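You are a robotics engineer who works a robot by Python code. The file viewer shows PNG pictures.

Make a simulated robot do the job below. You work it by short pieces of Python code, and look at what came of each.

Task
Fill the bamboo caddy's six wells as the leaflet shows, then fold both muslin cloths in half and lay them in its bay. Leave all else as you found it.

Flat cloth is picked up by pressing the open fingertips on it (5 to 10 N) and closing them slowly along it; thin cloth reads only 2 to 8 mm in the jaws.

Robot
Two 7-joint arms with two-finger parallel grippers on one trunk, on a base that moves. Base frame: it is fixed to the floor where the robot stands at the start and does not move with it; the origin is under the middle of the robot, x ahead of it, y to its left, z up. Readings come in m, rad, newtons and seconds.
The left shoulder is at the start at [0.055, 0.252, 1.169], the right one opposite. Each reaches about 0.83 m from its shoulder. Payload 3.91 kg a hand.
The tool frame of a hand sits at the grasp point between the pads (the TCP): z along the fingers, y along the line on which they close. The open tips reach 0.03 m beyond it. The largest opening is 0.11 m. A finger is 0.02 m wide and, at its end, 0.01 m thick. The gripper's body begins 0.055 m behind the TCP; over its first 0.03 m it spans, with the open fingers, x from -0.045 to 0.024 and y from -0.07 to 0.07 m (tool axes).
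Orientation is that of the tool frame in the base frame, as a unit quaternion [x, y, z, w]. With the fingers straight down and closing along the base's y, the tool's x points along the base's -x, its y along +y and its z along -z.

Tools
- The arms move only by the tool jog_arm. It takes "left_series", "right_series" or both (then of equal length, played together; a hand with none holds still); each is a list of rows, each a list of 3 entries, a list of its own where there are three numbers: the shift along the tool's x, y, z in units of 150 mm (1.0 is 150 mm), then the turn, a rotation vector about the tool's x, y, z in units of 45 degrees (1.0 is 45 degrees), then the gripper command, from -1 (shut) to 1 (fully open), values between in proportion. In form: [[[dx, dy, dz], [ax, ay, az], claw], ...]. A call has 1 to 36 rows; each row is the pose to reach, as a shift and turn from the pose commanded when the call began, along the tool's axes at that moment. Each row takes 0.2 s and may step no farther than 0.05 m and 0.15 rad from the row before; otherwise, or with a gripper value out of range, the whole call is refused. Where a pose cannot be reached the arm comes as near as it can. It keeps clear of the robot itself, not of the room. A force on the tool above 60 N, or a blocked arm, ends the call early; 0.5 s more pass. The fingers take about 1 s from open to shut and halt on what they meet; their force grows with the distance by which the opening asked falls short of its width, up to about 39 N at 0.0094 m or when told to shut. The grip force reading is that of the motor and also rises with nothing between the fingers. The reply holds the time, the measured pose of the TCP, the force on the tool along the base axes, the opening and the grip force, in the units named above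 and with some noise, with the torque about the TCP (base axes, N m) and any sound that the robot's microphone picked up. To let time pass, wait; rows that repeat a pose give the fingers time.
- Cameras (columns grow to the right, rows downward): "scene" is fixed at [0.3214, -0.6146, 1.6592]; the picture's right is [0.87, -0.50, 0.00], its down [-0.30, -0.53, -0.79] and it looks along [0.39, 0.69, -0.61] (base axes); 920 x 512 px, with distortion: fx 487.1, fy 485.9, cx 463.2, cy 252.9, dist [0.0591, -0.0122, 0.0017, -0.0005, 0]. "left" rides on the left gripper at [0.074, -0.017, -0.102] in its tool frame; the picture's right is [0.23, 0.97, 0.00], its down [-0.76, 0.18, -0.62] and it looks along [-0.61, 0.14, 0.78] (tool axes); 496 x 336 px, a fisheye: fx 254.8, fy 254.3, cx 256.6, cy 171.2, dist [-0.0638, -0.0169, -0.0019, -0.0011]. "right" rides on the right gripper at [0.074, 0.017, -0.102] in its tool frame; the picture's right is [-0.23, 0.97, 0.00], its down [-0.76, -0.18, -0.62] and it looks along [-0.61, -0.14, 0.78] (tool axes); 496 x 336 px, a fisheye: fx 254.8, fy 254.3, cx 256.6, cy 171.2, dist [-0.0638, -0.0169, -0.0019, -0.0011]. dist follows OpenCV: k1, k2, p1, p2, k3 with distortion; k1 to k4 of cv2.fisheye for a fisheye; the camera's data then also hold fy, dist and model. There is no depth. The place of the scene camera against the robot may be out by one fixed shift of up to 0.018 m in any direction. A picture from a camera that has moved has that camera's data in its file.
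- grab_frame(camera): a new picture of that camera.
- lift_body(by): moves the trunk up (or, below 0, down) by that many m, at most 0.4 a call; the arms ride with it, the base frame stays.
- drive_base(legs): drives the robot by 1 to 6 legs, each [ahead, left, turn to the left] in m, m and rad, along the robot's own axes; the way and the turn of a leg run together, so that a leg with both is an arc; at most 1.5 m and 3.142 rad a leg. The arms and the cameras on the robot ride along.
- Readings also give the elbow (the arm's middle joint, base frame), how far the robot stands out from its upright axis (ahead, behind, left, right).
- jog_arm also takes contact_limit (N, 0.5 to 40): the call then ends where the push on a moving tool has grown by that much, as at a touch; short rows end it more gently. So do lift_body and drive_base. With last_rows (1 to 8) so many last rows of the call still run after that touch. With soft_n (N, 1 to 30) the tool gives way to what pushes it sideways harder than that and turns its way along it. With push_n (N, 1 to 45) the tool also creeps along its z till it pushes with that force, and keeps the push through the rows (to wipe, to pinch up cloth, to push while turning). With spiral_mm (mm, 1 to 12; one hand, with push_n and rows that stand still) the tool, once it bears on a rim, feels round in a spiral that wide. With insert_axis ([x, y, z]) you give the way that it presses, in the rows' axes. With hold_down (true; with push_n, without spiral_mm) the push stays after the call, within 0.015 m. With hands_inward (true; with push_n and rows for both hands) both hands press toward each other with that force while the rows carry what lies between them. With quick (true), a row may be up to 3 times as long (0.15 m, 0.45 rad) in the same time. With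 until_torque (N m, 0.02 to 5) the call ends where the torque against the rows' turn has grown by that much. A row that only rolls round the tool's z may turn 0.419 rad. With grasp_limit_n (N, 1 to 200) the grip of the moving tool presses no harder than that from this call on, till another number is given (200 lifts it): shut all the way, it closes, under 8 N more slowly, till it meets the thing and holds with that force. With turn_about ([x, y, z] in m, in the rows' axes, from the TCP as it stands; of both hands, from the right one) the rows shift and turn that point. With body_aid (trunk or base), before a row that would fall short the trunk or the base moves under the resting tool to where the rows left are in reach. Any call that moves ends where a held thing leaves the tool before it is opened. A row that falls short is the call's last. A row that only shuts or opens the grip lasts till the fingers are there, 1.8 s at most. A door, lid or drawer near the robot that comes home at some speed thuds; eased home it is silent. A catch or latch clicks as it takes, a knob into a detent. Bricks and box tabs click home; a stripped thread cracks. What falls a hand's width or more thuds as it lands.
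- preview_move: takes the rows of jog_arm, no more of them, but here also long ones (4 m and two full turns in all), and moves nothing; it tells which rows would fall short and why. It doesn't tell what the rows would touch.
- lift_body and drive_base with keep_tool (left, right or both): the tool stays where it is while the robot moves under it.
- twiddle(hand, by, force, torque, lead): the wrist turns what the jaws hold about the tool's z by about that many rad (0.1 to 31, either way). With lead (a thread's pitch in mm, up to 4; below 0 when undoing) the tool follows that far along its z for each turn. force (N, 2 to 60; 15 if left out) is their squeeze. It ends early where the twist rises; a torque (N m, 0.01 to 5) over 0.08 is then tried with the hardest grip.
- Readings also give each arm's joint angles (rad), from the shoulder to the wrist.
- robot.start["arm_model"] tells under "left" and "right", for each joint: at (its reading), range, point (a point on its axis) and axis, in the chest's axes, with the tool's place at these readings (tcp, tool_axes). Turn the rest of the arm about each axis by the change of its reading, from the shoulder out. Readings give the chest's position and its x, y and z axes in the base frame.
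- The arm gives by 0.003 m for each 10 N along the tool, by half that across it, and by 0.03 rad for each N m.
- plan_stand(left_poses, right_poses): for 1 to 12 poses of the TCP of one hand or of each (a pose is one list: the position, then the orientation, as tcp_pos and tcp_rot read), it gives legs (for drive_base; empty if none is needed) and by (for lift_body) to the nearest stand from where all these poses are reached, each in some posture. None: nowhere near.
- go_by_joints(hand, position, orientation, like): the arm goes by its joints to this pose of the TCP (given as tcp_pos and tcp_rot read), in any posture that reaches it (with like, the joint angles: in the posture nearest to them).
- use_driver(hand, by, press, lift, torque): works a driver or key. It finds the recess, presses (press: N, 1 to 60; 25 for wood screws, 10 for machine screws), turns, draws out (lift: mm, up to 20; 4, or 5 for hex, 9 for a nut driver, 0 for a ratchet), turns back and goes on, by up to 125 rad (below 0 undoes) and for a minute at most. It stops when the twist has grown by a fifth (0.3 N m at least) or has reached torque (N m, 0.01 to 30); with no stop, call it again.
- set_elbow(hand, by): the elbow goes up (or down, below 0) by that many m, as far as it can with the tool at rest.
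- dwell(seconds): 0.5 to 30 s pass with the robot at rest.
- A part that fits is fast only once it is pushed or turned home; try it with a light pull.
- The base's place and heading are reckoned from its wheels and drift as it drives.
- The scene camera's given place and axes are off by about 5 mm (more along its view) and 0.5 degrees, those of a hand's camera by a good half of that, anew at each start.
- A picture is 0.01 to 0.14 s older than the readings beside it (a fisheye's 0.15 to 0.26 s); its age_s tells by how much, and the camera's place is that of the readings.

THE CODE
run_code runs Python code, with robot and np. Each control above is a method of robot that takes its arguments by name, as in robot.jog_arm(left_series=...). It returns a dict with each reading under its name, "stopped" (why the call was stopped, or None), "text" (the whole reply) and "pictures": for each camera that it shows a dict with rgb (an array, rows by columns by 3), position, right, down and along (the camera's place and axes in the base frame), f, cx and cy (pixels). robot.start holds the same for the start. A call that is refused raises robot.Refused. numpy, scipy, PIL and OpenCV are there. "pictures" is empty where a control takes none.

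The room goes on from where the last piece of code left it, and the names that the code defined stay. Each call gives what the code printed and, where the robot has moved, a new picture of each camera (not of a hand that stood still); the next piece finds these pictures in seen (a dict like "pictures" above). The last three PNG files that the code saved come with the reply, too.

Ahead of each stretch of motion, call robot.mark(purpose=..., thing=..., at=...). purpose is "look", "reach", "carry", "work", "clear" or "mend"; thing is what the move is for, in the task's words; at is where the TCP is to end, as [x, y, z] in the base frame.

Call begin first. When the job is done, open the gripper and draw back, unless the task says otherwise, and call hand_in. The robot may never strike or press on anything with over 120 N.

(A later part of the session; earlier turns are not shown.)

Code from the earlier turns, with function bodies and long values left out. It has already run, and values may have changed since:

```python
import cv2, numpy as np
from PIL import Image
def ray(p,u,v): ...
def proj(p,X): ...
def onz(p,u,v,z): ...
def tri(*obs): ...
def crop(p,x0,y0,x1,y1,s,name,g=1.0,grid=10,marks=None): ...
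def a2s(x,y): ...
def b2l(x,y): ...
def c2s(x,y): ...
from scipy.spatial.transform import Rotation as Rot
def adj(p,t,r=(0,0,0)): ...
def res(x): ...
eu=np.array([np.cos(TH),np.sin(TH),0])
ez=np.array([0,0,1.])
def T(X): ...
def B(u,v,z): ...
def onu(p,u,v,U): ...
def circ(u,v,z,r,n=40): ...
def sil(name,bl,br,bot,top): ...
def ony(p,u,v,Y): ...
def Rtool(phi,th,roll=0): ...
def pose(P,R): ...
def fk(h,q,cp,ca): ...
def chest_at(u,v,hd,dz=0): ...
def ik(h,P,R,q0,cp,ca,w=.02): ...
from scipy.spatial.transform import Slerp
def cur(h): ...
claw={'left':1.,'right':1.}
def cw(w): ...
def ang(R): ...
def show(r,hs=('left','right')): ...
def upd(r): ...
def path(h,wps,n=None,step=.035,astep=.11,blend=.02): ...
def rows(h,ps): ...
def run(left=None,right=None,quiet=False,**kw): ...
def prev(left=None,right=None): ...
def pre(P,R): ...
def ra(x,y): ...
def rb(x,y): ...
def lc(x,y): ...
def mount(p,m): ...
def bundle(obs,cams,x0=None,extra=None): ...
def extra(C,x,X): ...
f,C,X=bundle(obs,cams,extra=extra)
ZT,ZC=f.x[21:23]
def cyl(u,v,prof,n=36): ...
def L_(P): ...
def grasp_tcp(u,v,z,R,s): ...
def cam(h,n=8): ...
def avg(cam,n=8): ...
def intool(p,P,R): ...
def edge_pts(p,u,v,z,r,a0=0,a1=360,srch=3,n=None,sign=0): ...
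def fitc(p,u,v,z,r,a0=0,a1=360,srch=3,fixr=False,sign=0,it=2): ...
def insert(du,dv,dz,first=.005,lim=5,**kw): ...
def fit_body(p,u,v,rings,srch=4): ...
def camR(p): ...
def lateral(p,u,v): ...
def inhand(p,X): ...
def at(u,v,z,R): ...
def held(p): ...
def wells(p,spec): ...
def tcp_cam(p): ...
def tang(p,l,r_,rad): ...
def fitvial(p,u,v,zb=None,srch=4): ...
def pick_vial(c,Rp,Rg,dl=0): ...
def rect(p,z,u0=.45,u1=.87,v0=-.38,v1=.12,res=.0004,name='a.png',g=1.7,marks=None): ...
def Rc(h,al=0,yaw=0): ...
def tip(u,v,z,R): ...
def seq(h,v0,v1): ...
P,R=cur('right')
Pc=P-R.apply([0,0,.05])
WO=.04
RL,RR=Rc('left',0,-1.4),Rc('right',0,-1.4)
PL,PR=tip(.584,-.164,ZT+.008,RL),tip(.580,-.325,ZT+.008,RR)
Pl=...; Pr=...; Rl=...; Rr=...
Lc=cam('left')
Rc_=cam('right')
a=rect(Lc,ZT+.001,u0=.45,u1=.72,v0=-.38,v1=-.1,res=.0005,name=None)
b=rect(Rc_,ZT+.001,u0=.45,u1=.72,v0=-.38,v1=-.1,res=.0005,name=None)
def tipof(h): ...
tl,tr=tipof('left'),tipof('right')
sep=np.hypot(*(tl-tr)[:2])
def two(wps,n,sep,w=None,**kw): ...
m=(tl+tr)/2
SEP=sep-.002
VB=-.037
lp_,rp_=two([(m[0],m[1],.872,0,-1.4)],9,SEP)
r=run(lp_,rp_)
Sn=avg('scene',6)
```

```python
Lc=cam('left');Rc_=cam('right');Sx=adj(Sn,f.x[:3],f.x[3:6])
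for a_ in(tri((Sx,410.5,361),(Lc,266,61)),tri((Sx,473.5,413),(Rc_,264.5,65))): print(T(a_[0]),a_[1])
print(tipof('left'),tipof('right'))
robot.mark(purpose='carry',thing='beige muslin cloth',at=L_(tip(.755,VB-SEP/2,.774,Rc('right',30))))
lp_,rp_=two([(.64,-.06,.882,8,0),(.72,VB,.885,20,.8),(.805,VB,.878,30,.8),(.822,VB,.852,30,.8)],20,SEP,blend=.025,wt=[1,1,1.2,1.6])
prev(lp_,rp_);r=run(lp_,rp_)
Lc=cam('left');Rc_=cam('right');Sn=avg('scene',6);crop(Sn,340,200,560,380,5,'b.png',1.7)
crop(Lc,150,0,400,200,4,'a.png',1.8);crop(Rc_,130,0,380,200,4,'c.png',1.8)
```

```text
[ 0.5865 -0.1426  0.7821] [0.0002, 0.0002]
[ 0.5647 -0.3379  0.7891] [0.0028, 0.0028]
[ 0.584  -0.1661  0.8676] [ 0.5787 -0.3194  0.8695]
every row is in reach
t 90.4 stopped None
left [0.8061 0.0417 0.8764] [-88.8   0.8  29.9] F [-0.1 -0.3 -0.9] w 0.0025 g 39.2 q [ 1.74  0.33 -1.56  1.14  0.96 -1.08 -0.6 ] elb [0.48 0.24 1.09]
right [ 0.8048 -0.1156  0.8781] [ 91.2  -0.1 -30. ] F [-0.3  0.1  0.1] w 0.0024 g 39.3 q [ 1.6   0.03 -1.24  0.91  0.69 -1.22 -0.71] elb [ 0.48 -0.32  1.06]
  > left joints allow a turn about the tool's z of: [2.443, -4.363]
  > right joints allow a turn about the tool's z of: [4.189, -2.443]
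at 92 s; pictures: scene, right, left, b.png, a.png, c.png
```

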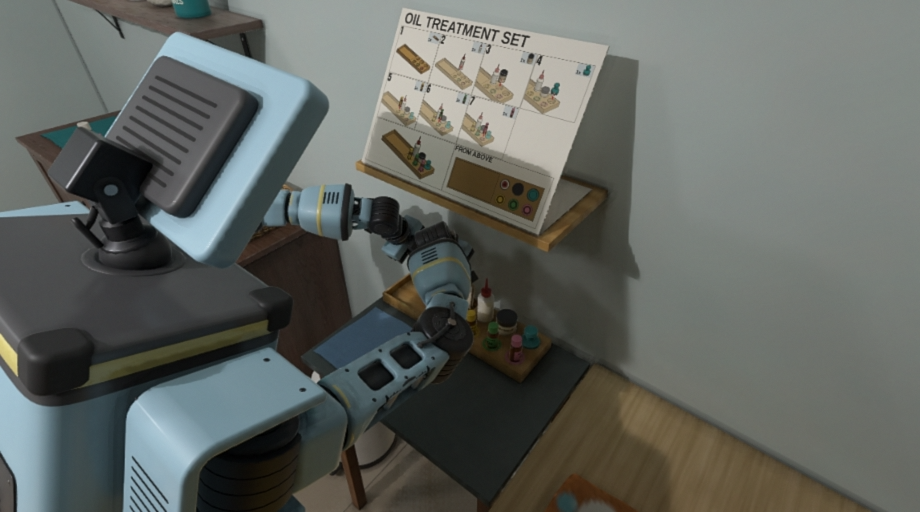

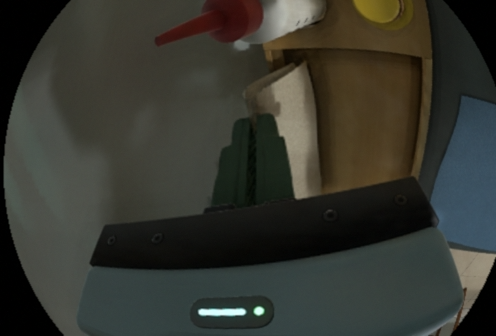

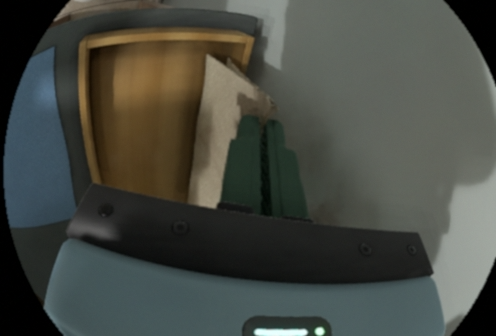

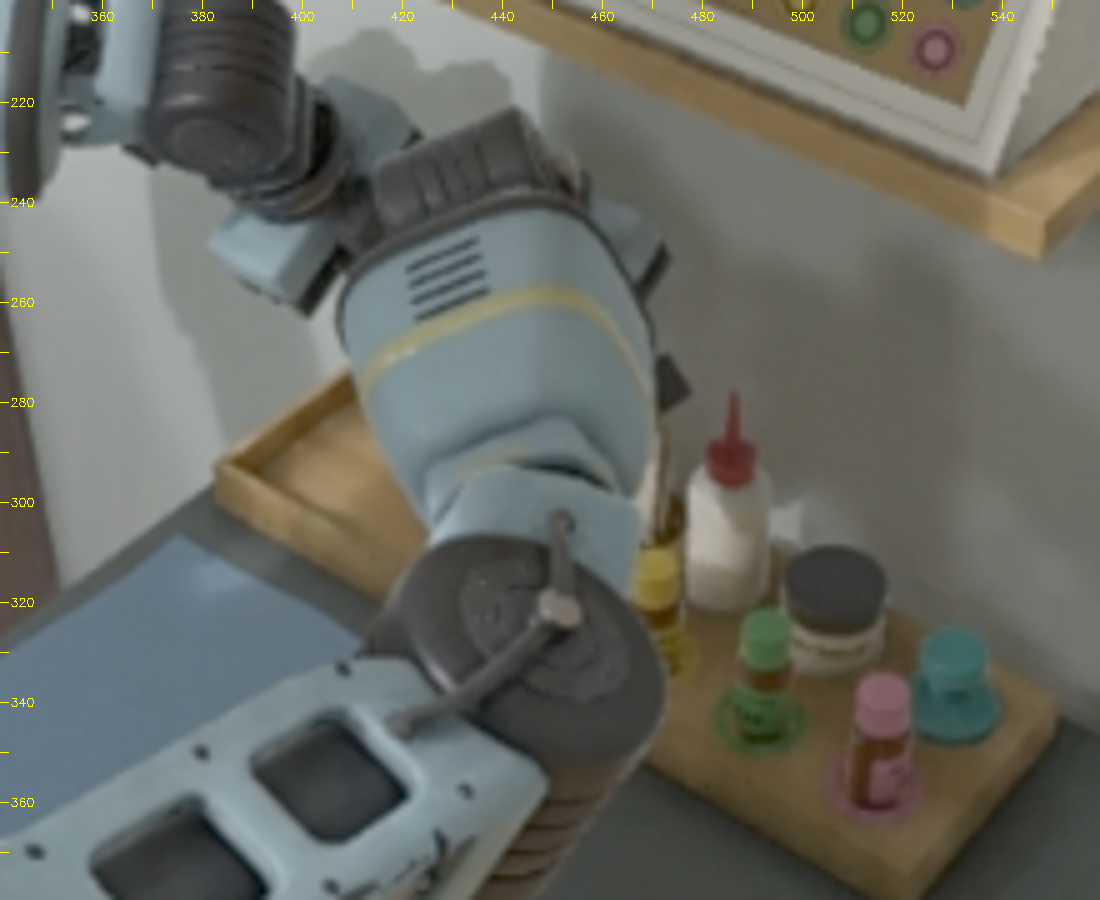

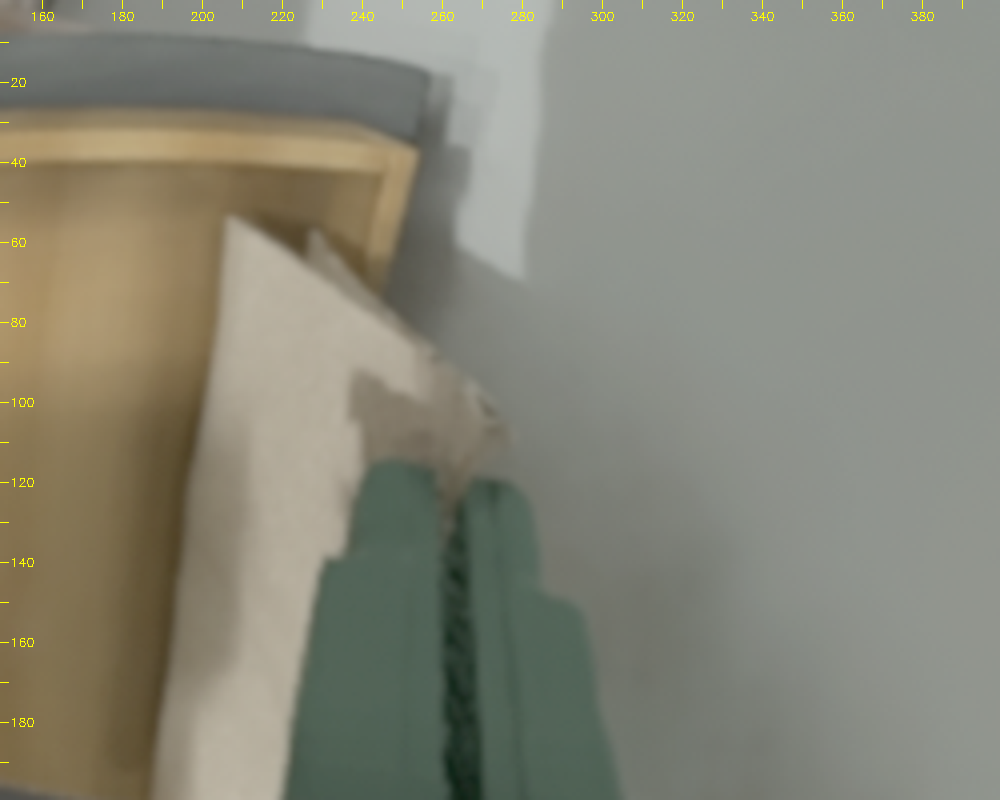

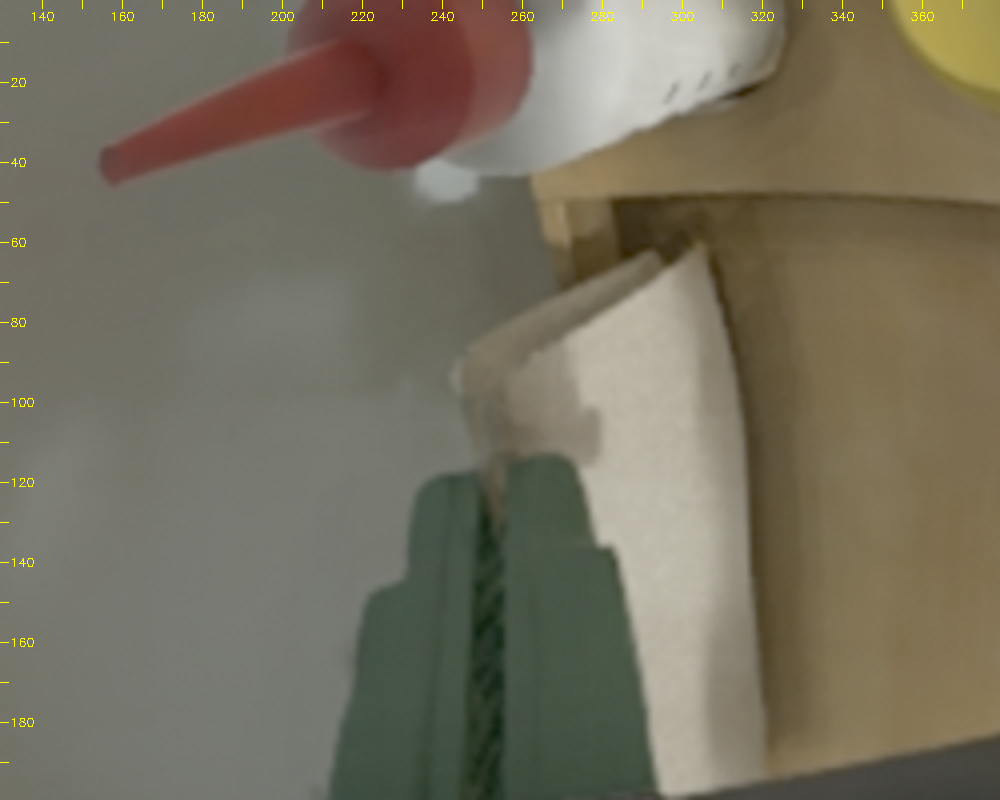

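```python
print(tipof('left'),tipof('right'))
for n,p,q in[('L near',Lc,(206.5,53)),('L far',Lc,(228,56.5)),('R near',Rc_,(304.5,60)),('R far',Rc_,(293,62))]: print(n,T(onz(p,*q,.768)))
for n,p,q,z in[('L rim in',Lc,(245,42),ZC),('L near rim in',Lc,(88.5,47),ZC),('R rim in',Rc_,(271,49),ZC),('R floor',Rc_,(283,52),.7556),('R near rim',Rc_,(421,56),ZC)]: print(n,T(onz(p,*q,z)))
```

```text
[0.821  0.0416 0.8504] [ 0.8198 -0.1153  0.8521]
L near [0.8112 0.0637 0.768 ]
L far [0.8306 0.0616 0.768 ]
R near [ 0.8153 -0.1338  0.768 ]
R far [ 0.8259 -0.1319  0.768 ]
L rim in [0.8379 0.0777 0.7766]
L near rim in [0.7168 0.076  0.7766]
R rim in [ 0.8393 -0.1467  0.7766]
R floor [ 0.8396 -0.1382  0.7556]
R near rim [ 0.7198 -0.1485  0.7766]
at 92 s; pictures: none, as the robot has not moved
```

```python
print(T(onz(Lc,257,18,ZT)))
lp_,rp_=two([(.838,VB,.844,32,.8),(.816,VB,.832,31,.8),(.794,VB,.8135,30,.8)],10,SEP,blend=.004,ease=1.5)
prev(lp_,rp_);r=run(lp_,rp_)
print(tipof('left'),tipof('right'))
Lc=cam('left');Rc_=cam('right')
crop(Lc,130,0,380,200,4,'a.png',1.8);crop(Rc_,150,0,400,200,4,'c.png',1.8)
```

```text
[0.8586 0.0983 0.7496]
every row is in reach
t 94.7 stopped None
left [0.7772 0.0406 0.84  ] [-89.5   0.2  30.2] F [ 0.3  0.2 -0.2] w 0.0025 g 39.2 q [ 1.68  0.37 -1.61  1.25  0.88 -1.06 -0.48] elb [0.47 0.26 1.08]
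right [ 0.7821 -0.1112  0.8401] [ 91.   -1.1 -30.2] F [ 0.3 -0.1  0.1] w 0.0024 g 39.1 q [ 1.52  0.06 -1.28  1.    0.62 -1.22 -0.61] elb [ 0.47 -0.33  1.03]
  > left joints allow a turn about the tool's z of: [2.793, -4.363]
  > right joints allow a turn about the tool's z of: [4.189, -2.618]
[0.7922 0.0406 0.8141] [ 0.7972 -0.1114  0.8142]
at 95 s; pictures: scene, right, left, a.png, c.png
```

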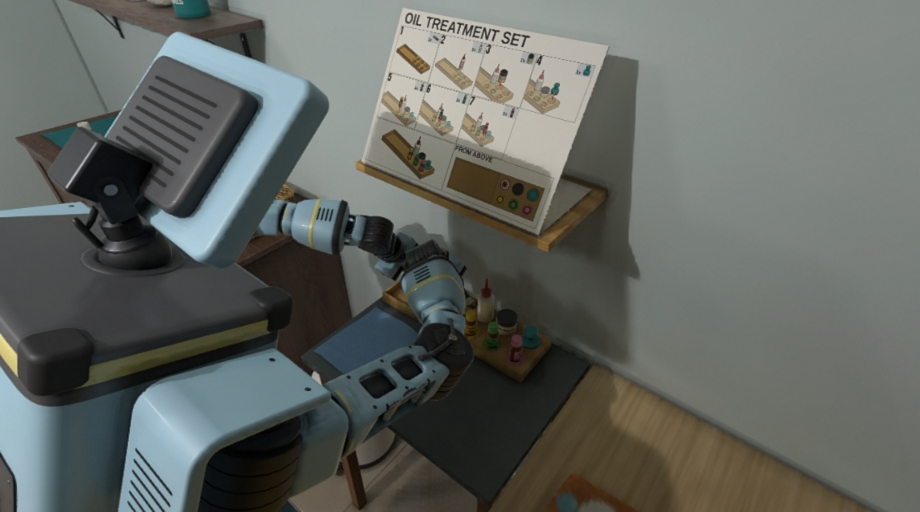

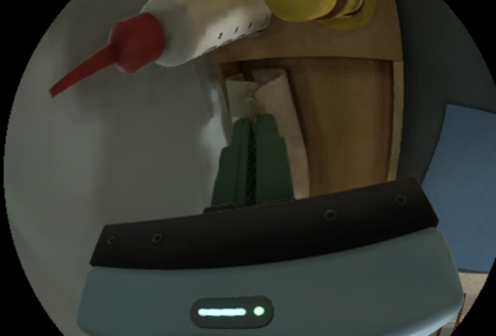

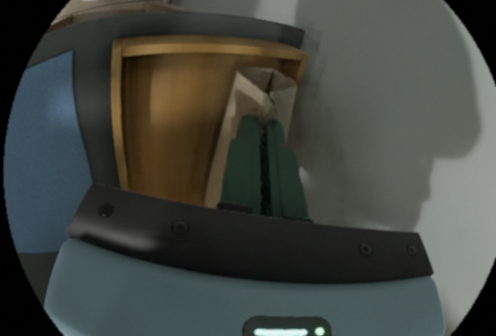

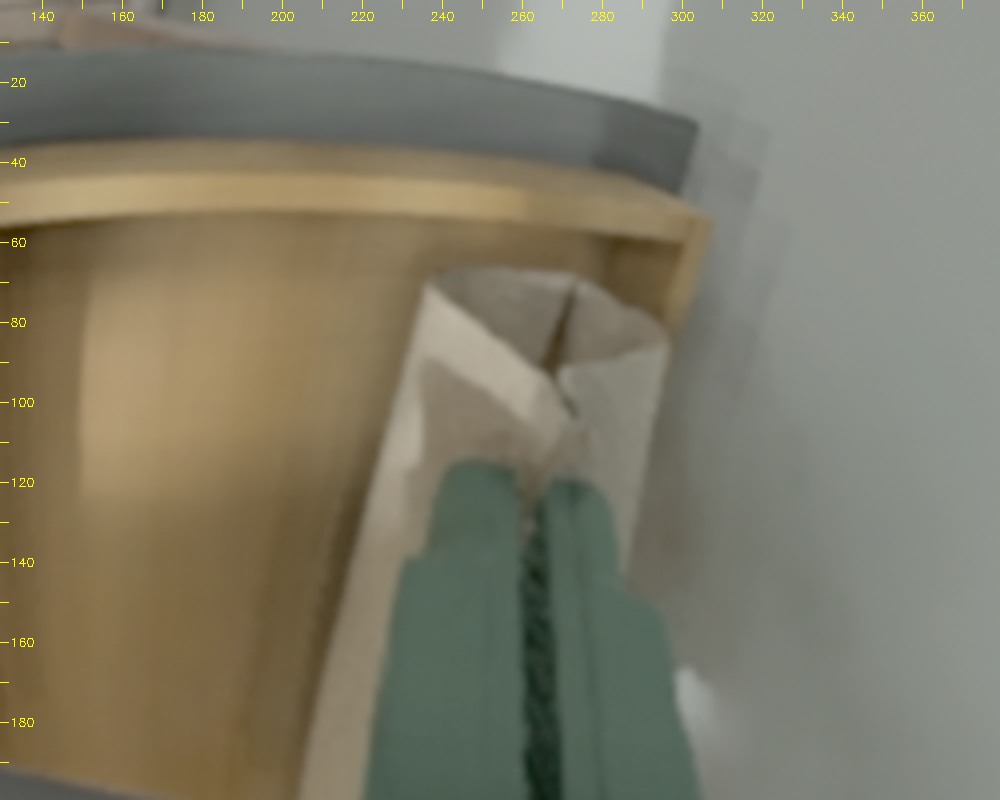

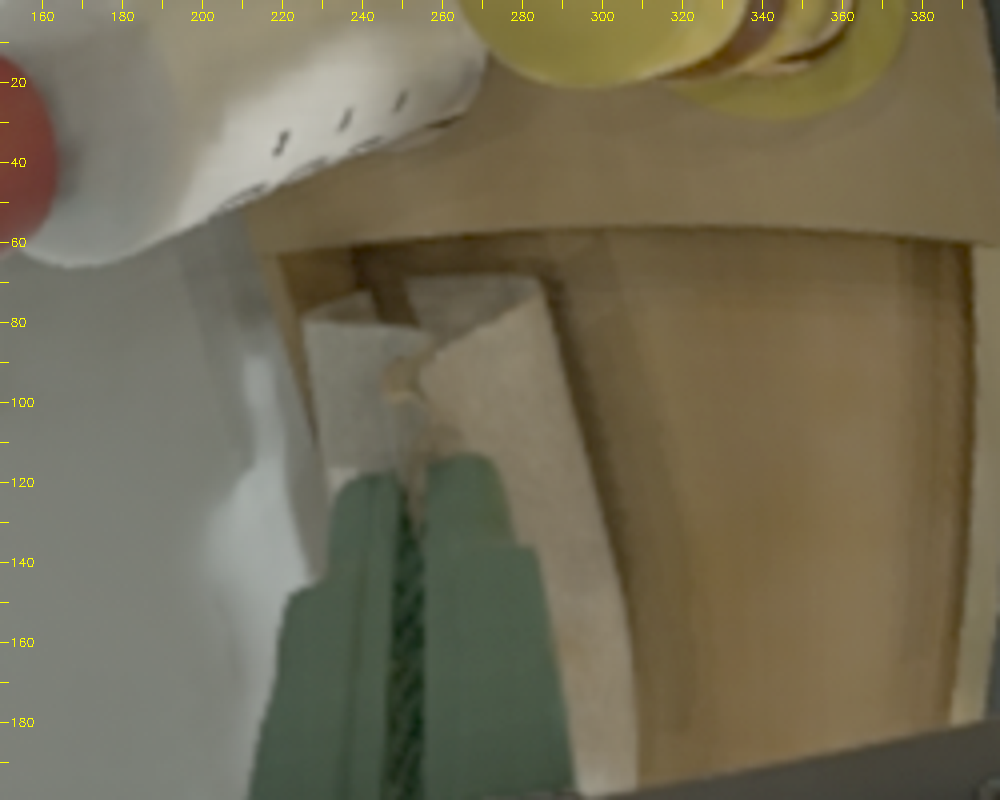

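```python
lp_,rp_=two([(.768,VB,.792,30,.8),(.750,VB,.777,29,.8)],7,SEP,blend=.006,ease=1.5)
r=run(lp_,rp_)
print(tipof('left'),tipof('right'))
Lc=cam('left');Rc_=cam('right')
crop(Lc,150,0,400,200,4,'a.png',1.8);crop(Rc_,130,0,380,200,4,'c.png',1.8)
```

```text
t 96.8 stopped None
left [0.7358 0.04   0.8032] [-89.2   0.7  29.1] F [-0.4 -0.6 -0.1] w 0.0022 g 38.8 q [ 1.62  0.43 -1.63  1.39  0.79 -1.07 -0.36] elb [0.46 0.28 1.06]
right [ 0.7368 -0.1146  0.8019] [ 90.7  -0.4 -29.2] F [-0.3  0.   1.1] w 0.0024 g 38.8 q [ 1.44  0.14 -1.34  1.19  0.57 -1.24 -0.49] elb [ 0.46 -0.36  1.  ]
  > left joints allow a turn about the tool's z of: [3.142, -4.363]
  > right joints allow a turn about the tool's z of: [3.84, -2.967]
[0.7504 0.0399 0.777 ] [ 0.7514 -0.1146  0.7757]
at 97 s; pictures: scene, right, left, a.png, c.png
```

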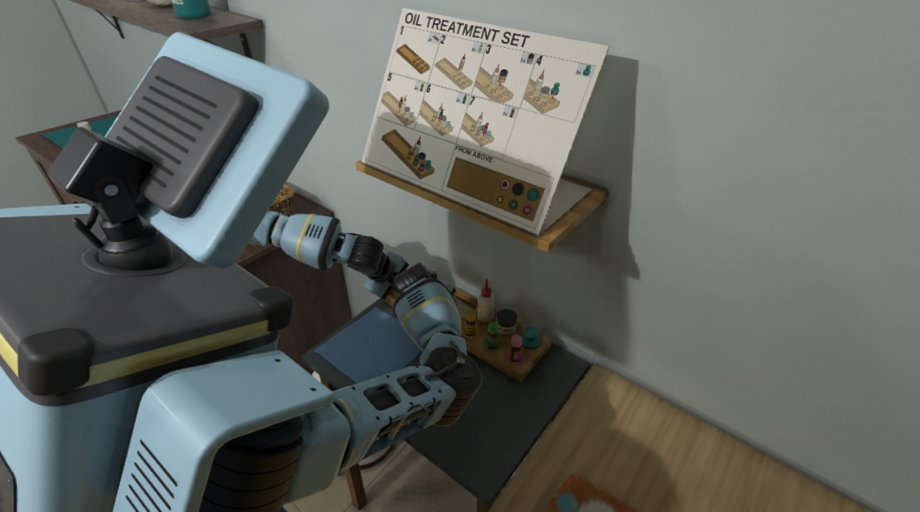

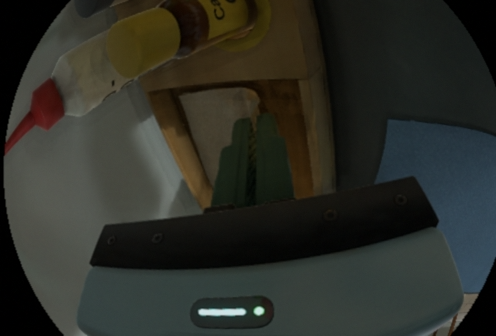

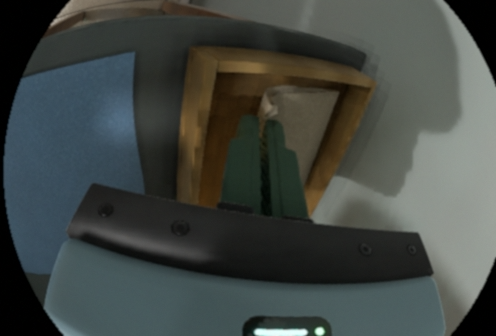

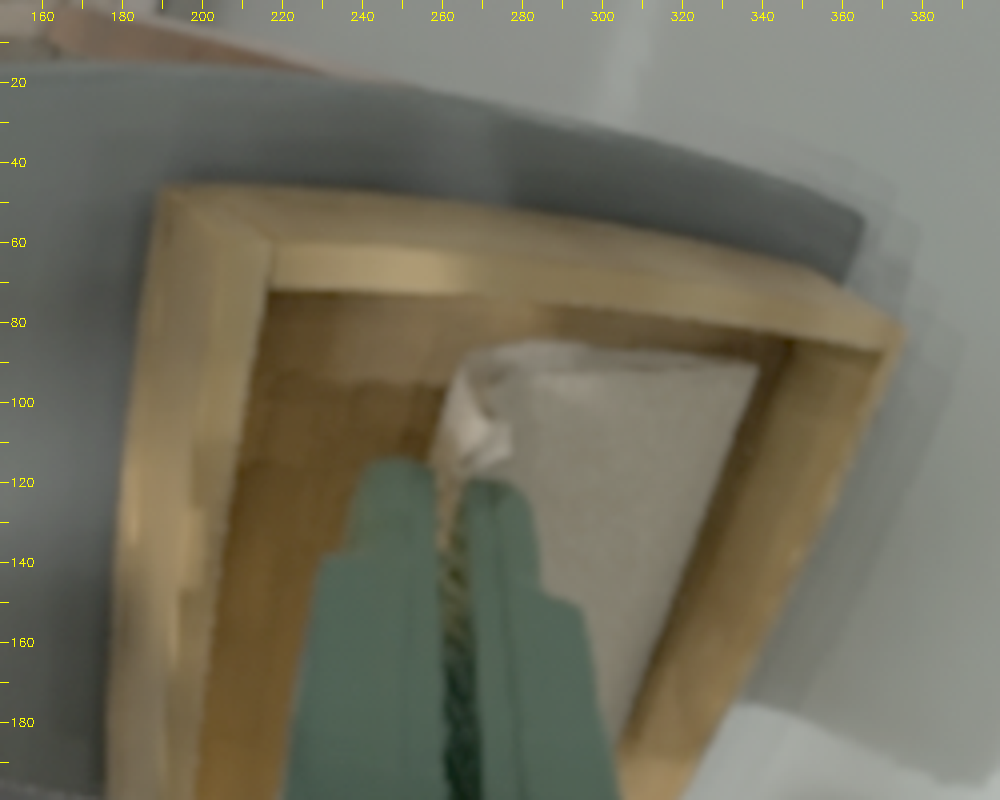

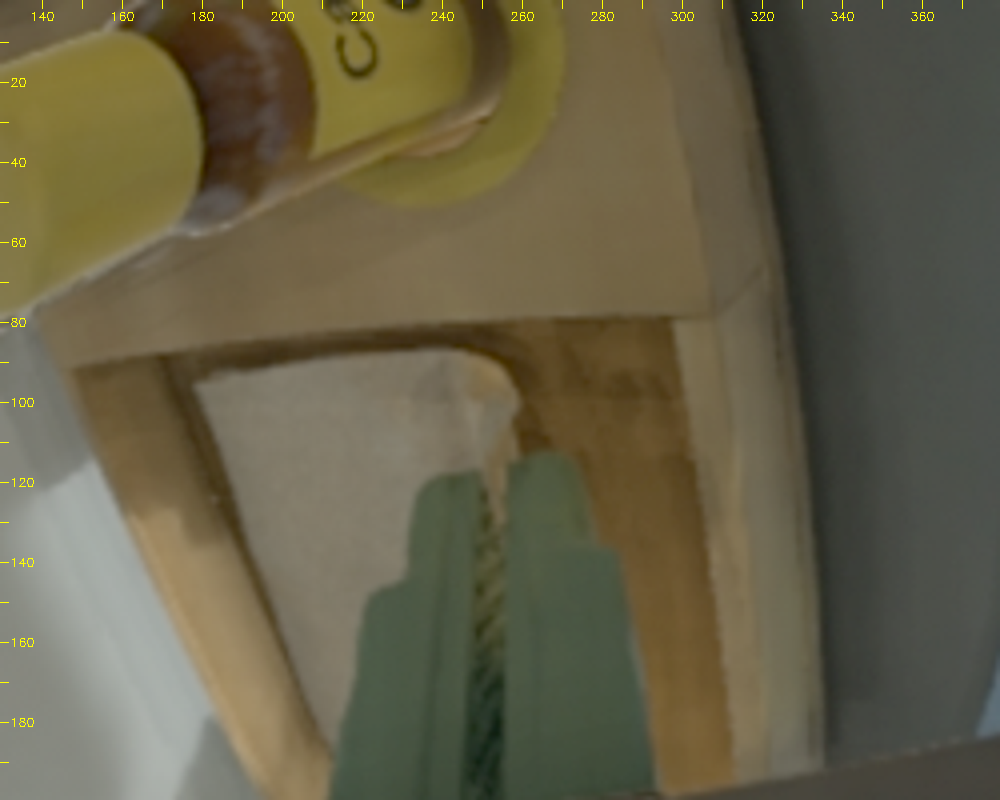

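```python
Pl,Rl=cur('left');Pr,Rr=cur('right')
robot.mark(purpose='clear',thing='beige muslin cloth',at=L_(Pr-Rr.apply([0,0,.05])+ez*.004))
def rel(P,R): return [(P+ez*.001,R,cw(.01)),(P+ez*.003,R,cw(.018)),(P+ez*.004-R.apply([0,0,.004]),R,cw(.02)),(P+ez*.004-R.apply([0,0,.014]),R,cw(.02)),(P+ez*.004-R.apply([0,0,.03]),R,cw(.024)),(P+ez*.004-R.apply([0,0,.045]),R,cw(.03)),(P+ez*.004-R.apply([0,0,.05]),R,cw(.03))]
r=run(rel(Pl,Rl),rel(Pr,Rr))
Lc=cam('left');Rc_=cam('right')
crop(Lc,150,0,400,200,4,'a.png',1.8);crop(Rc_,130,0,380,200,4,'c.png',1.8)
```

```text
t 98.6 stopped None
left [0.7111 0.0393 0.8525] [-88.9   0.7  29.2] F [-0.   0.4 -0.2] w 0.0306 g 0.1 q [ 1.69  0.5  -1.62  1.59  0.82 -1.2  -0.3 ] elb [0.46 0.3  1.08]
right [ 0.7115 -0.1165  0.8526] [ 90.5  -0.1 -29.3] F [ 1.4 -0.6 -0.6] w 0.0297 g 0.0 q [ 1.47  0.21 -1.3   1.42  0.59 -1.4  -0.43] elb [ 0.46 -0.38  1.02]
  > left joints allow a turn about the tool's z of: [3.142, -4.363]
  > right joints allow a turn about the tool's z of: [3.665, -2.967]
at 99 s; pictures: scene, right, left, a.png, c.png
```

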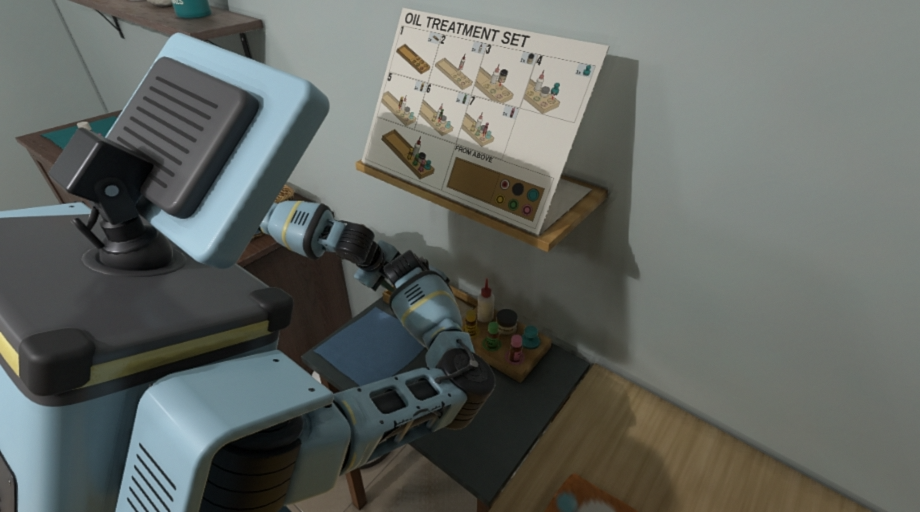

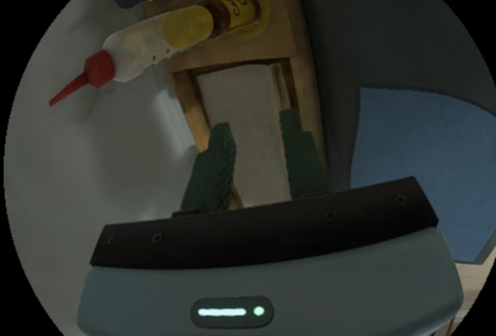

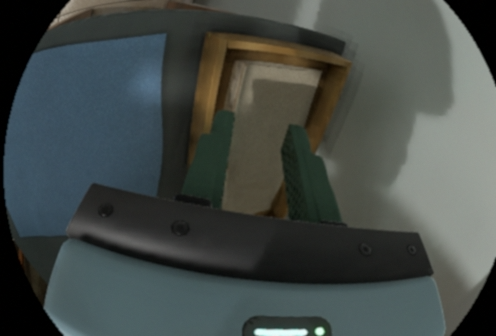

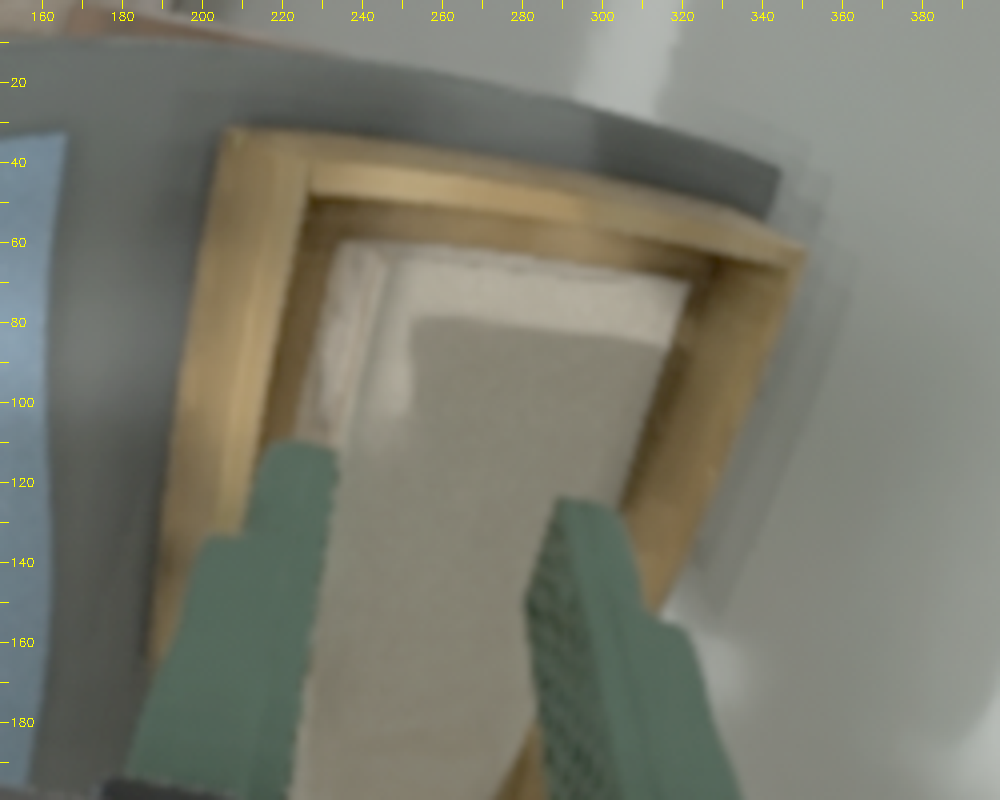

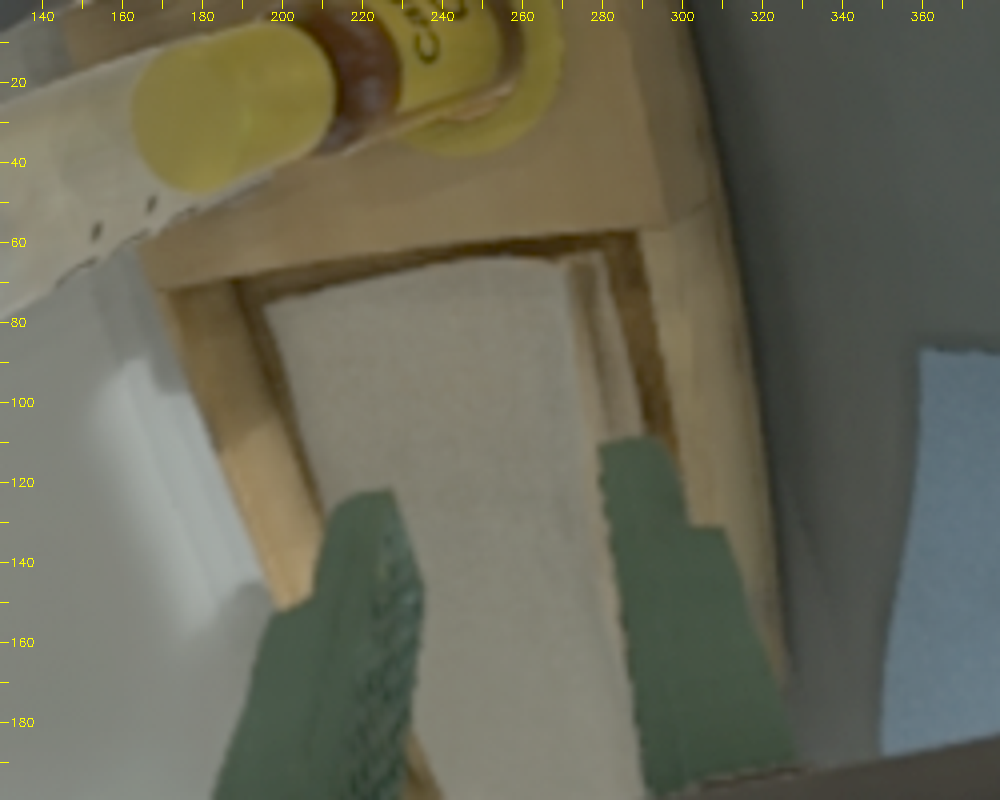

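```python
a=rect(Lc,.759,u0=.69,u1=.87,v0=-.17,v1=.1,res=.0004,name=None);b=rect(Rc_,.759,u0=.69,u1=.87,v0=-.17,v1=.1,res=.0004,name=None)
Image.fromarray(np.hstack([a,b])).save('b.png')
RL,RR=Rc('left',0,-1.4),Rc('right',0,-1.4)
PL,PR=tip(.583,.061,ZT+.007,RL),tip(.5785,-.101,ZT+.007,RR)
robot.mark(purpose='reach',thing='blue muslin cloth',at=L_(PR))
lp_=path('left',[(PL+ez*.045+eu*.025,Rc('left',5,-1.4),WO),(PL+ez*.018,RL,WO),(PL,RL,WO)],n=12,blend=.012)
rp_=path('right',[(PR+ez*.045+eu*.025,Rc('right',5,-1.4),WO),(PR+ez*.018,RR,WO),(PR,RR,WO)],n=12,blend=.012)
prev(lp_,rp_);r=run(lp_,rp_)
print(tipof('left'),tipof('right'))
Lc=cam('left');Rc_=cam('right')
a=rect(Lc,ZT+.001,u0=.45,u1=.72,v0=-.16,v1=.12,res=.0005,name=None);b=rect(Rc_,ZT+.001,u0=.45,u1=.72,v0=-.16,v1=.12,res=.0005,name=None)
Image.fromarray(np.hstack([a,b])).save('a.png')
Sn=avg('scene',8);crop(Sn,370,250,560,390,6,'c.png',1.7)
```

```text
every row is in reach
t 101.5 stopped None
left [0.5814 0.0583 0.7843] [-91.6   0.3  -0.2] F [ 1.4 -0.6  0.7] w 0.0395 g 0.1 q [ 1.58  0.58 -1.63  1.69  1.21 -1.34 -0.44] elb [0.44 0.32 1.06]
right [ 0.5808 -0.1032  0.7854] [89.   0.1  0.2] F [-0.3  0.6  0.4] w 0.0399 g 0.0 q [ 1.32  0.19 -1.26  1.48  0.92 -1.64 -0.4 ] elb [ 0.44 -0.38  0.97]
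  > left joints allow a turn about the tool's z of: [2.618, -4.189]
  > right joints allow a turn about the tool's z of: [4.014, -2.793]
[0.5813 0.0581 0.7543] [ 0.5807 -0.1032  0.7554]
at 101 s; pictures: scene, right, left, b.png, a.png, c.png
```

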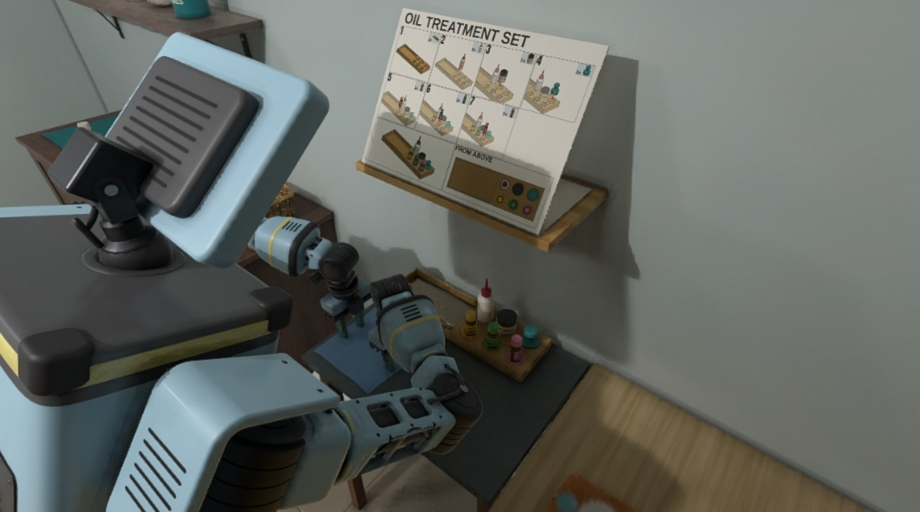

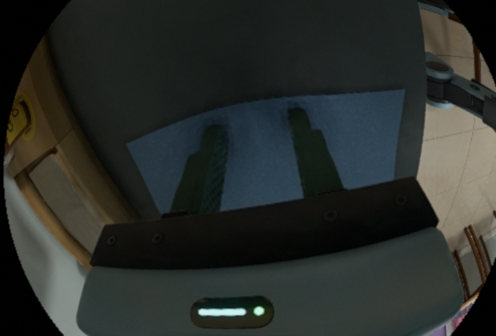

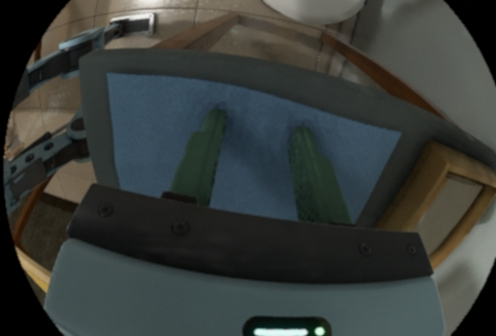

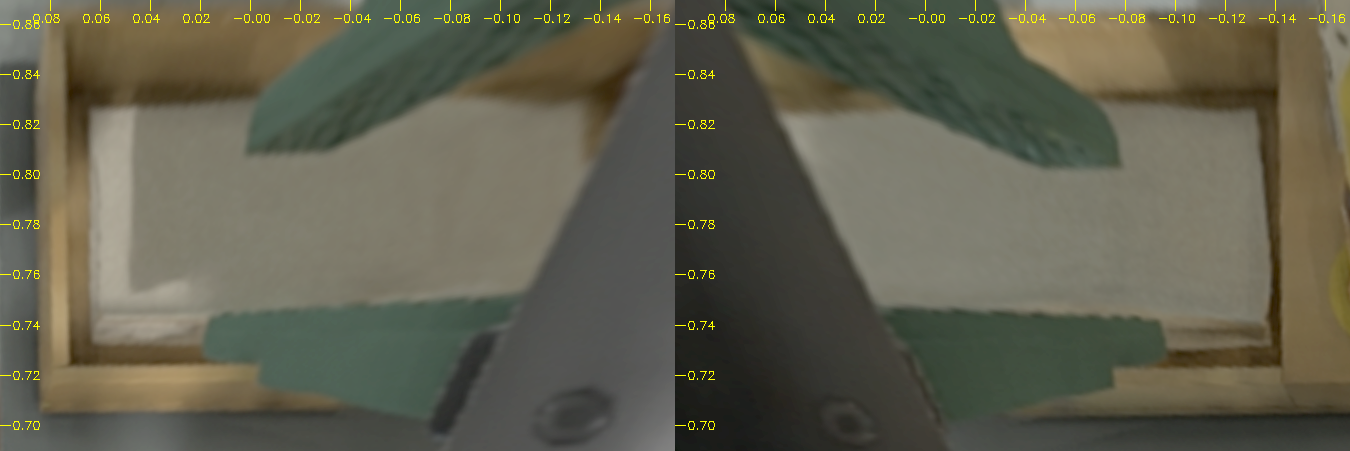

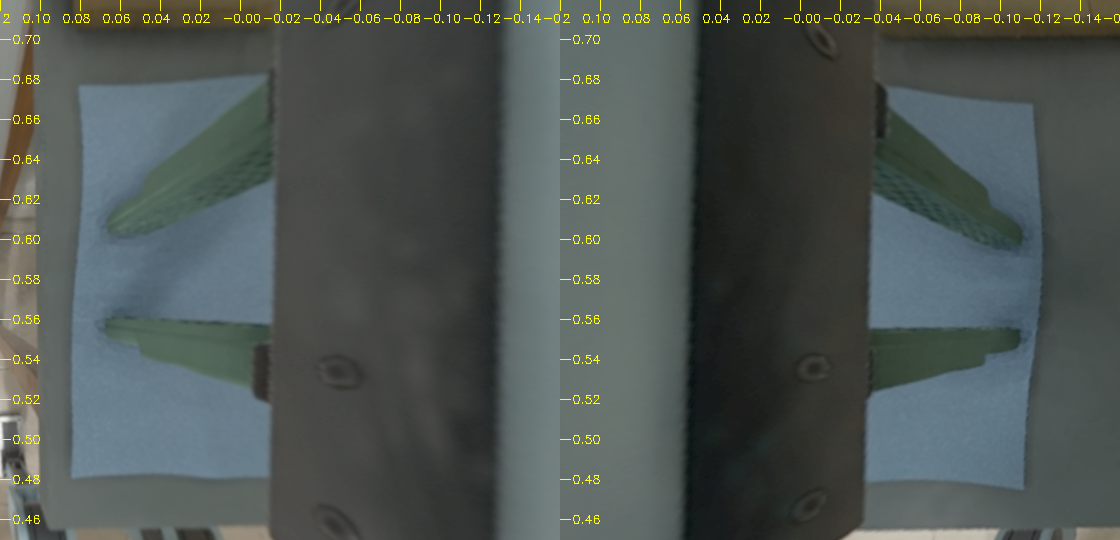

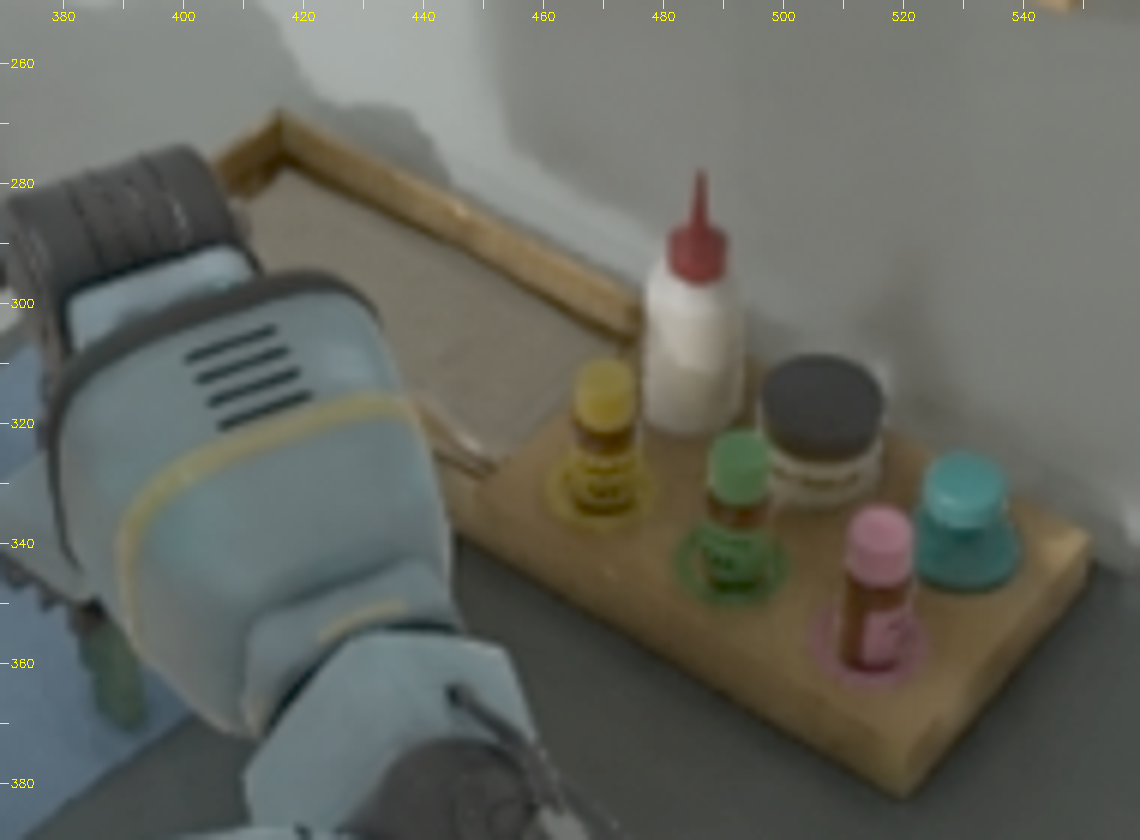

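```python
robot.mark(purpose='work',thing='blue muslin cloth',at=L_(PR-ez*.006))
Pl,Rl=cur('left');Pr,Rr=cur('right')
ws=[cw(WO)]*4+[cw(w) for w in np.linspace(WO,0,10)[1:]]+[-1.]
r=run([(Pl-eu*.001,Rl,c_) for c_ in ws],[(Pr-eu*.002,Rr,c_) for c_ in ws],push_n=7)
Lc=cam('left');Rc_=cam('right')
a=rect(Lc,ZT+.001,u0=.45,u1=.72,v0=-.16,v1=.12,res=.0005,name=None);b=rect(Rc_,ZT+.001,u0=.45,u1=.72,v0=-.16,v1=.12,res=.0005,name=None)
Image.fromarray(np.hstack([a,b])).save('a.png')
tl,tr=tipof('left'),tipof('right');sep=np.hypot(*(tl-tr)[:2]);print(tl,tr,sep);m=(tl+tr)/2;SEP=sep-.002
if min(r['left_width'],r['right_width'])>.0015:
    robot.mark(purpose='work',thing='blue muslin cloth',at=L_(tip(m[0]+.02,m[1]-SEP/2,.872,Rc('right'))))
    lp_,rp_=two([(m[0],m[1],.845,0,-1.),(m[0]+.02,m[1]-.003,.875,4,-.6)],9,SEP,blend=.02)
    r=run(lp_,rp_)
    Sn=avg('scene',6);crop(Sn,290,220,520,420,4,'b.png',1.7)
```

```text
t 109.6 stopped None
left [0.5821 0.0589 0.7813] [-91.5   0.3  -0.1] F [ 0.1 -1.7  8.6] w 0.0068 g 10.1 q [ 1.57  0.58 -1.63  1.68  1.2  -1.33 -0.44] elb [0.44 0.32 1.05]
right [ 0.5772 -0.102   0.7808] [89.   0.2 -0. ] F [-0.8  0.5  5.1] w 0.003 g 38.9 q [ 1.31  0.19 -1.27  1.48  0.9  -1.63 -0.39] elb [ 0.43 -0.37  0.97]
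  > left joints allow a turn about the tool's z of: [2.618, -4.538]
  > right joints allow a turn about the tool's z of: [4.014, -2.793]
[0.582  0.0587 0.7513] [ 0.5772 -0.1019  0.7508] 0.1606717149967598
t 111.7 stopped None
left [0.5976 0.0551 0.9008] [-90.6  -0.2   3.7] F [-0.  -0.1  0.5] w 0.0022 g 39.3 q [ 1.75  0.62 -1.52  1.83  1.31 -1.52 -0.37] elb [0.45 0.33 1.11]
right [ 0.5967 -0.1036  0.9034] [89.  -0.2 -3.8] F [-0.7 -0.2 -0.5] w 0.0025 g 38.6 q [ 1.51  0.21 -1.22  1.62  1.05 -1.8  -0.3 ] elb [ 0.47 -0.38  1.03]
  > left joints allow a turn about the tool's z of: [2.618, -3.491]
  > right joints allow a turn about the tool's z of: [3.491, -2.793]
at 113 s; pictures: scene, right, left, a.png, b.png
```

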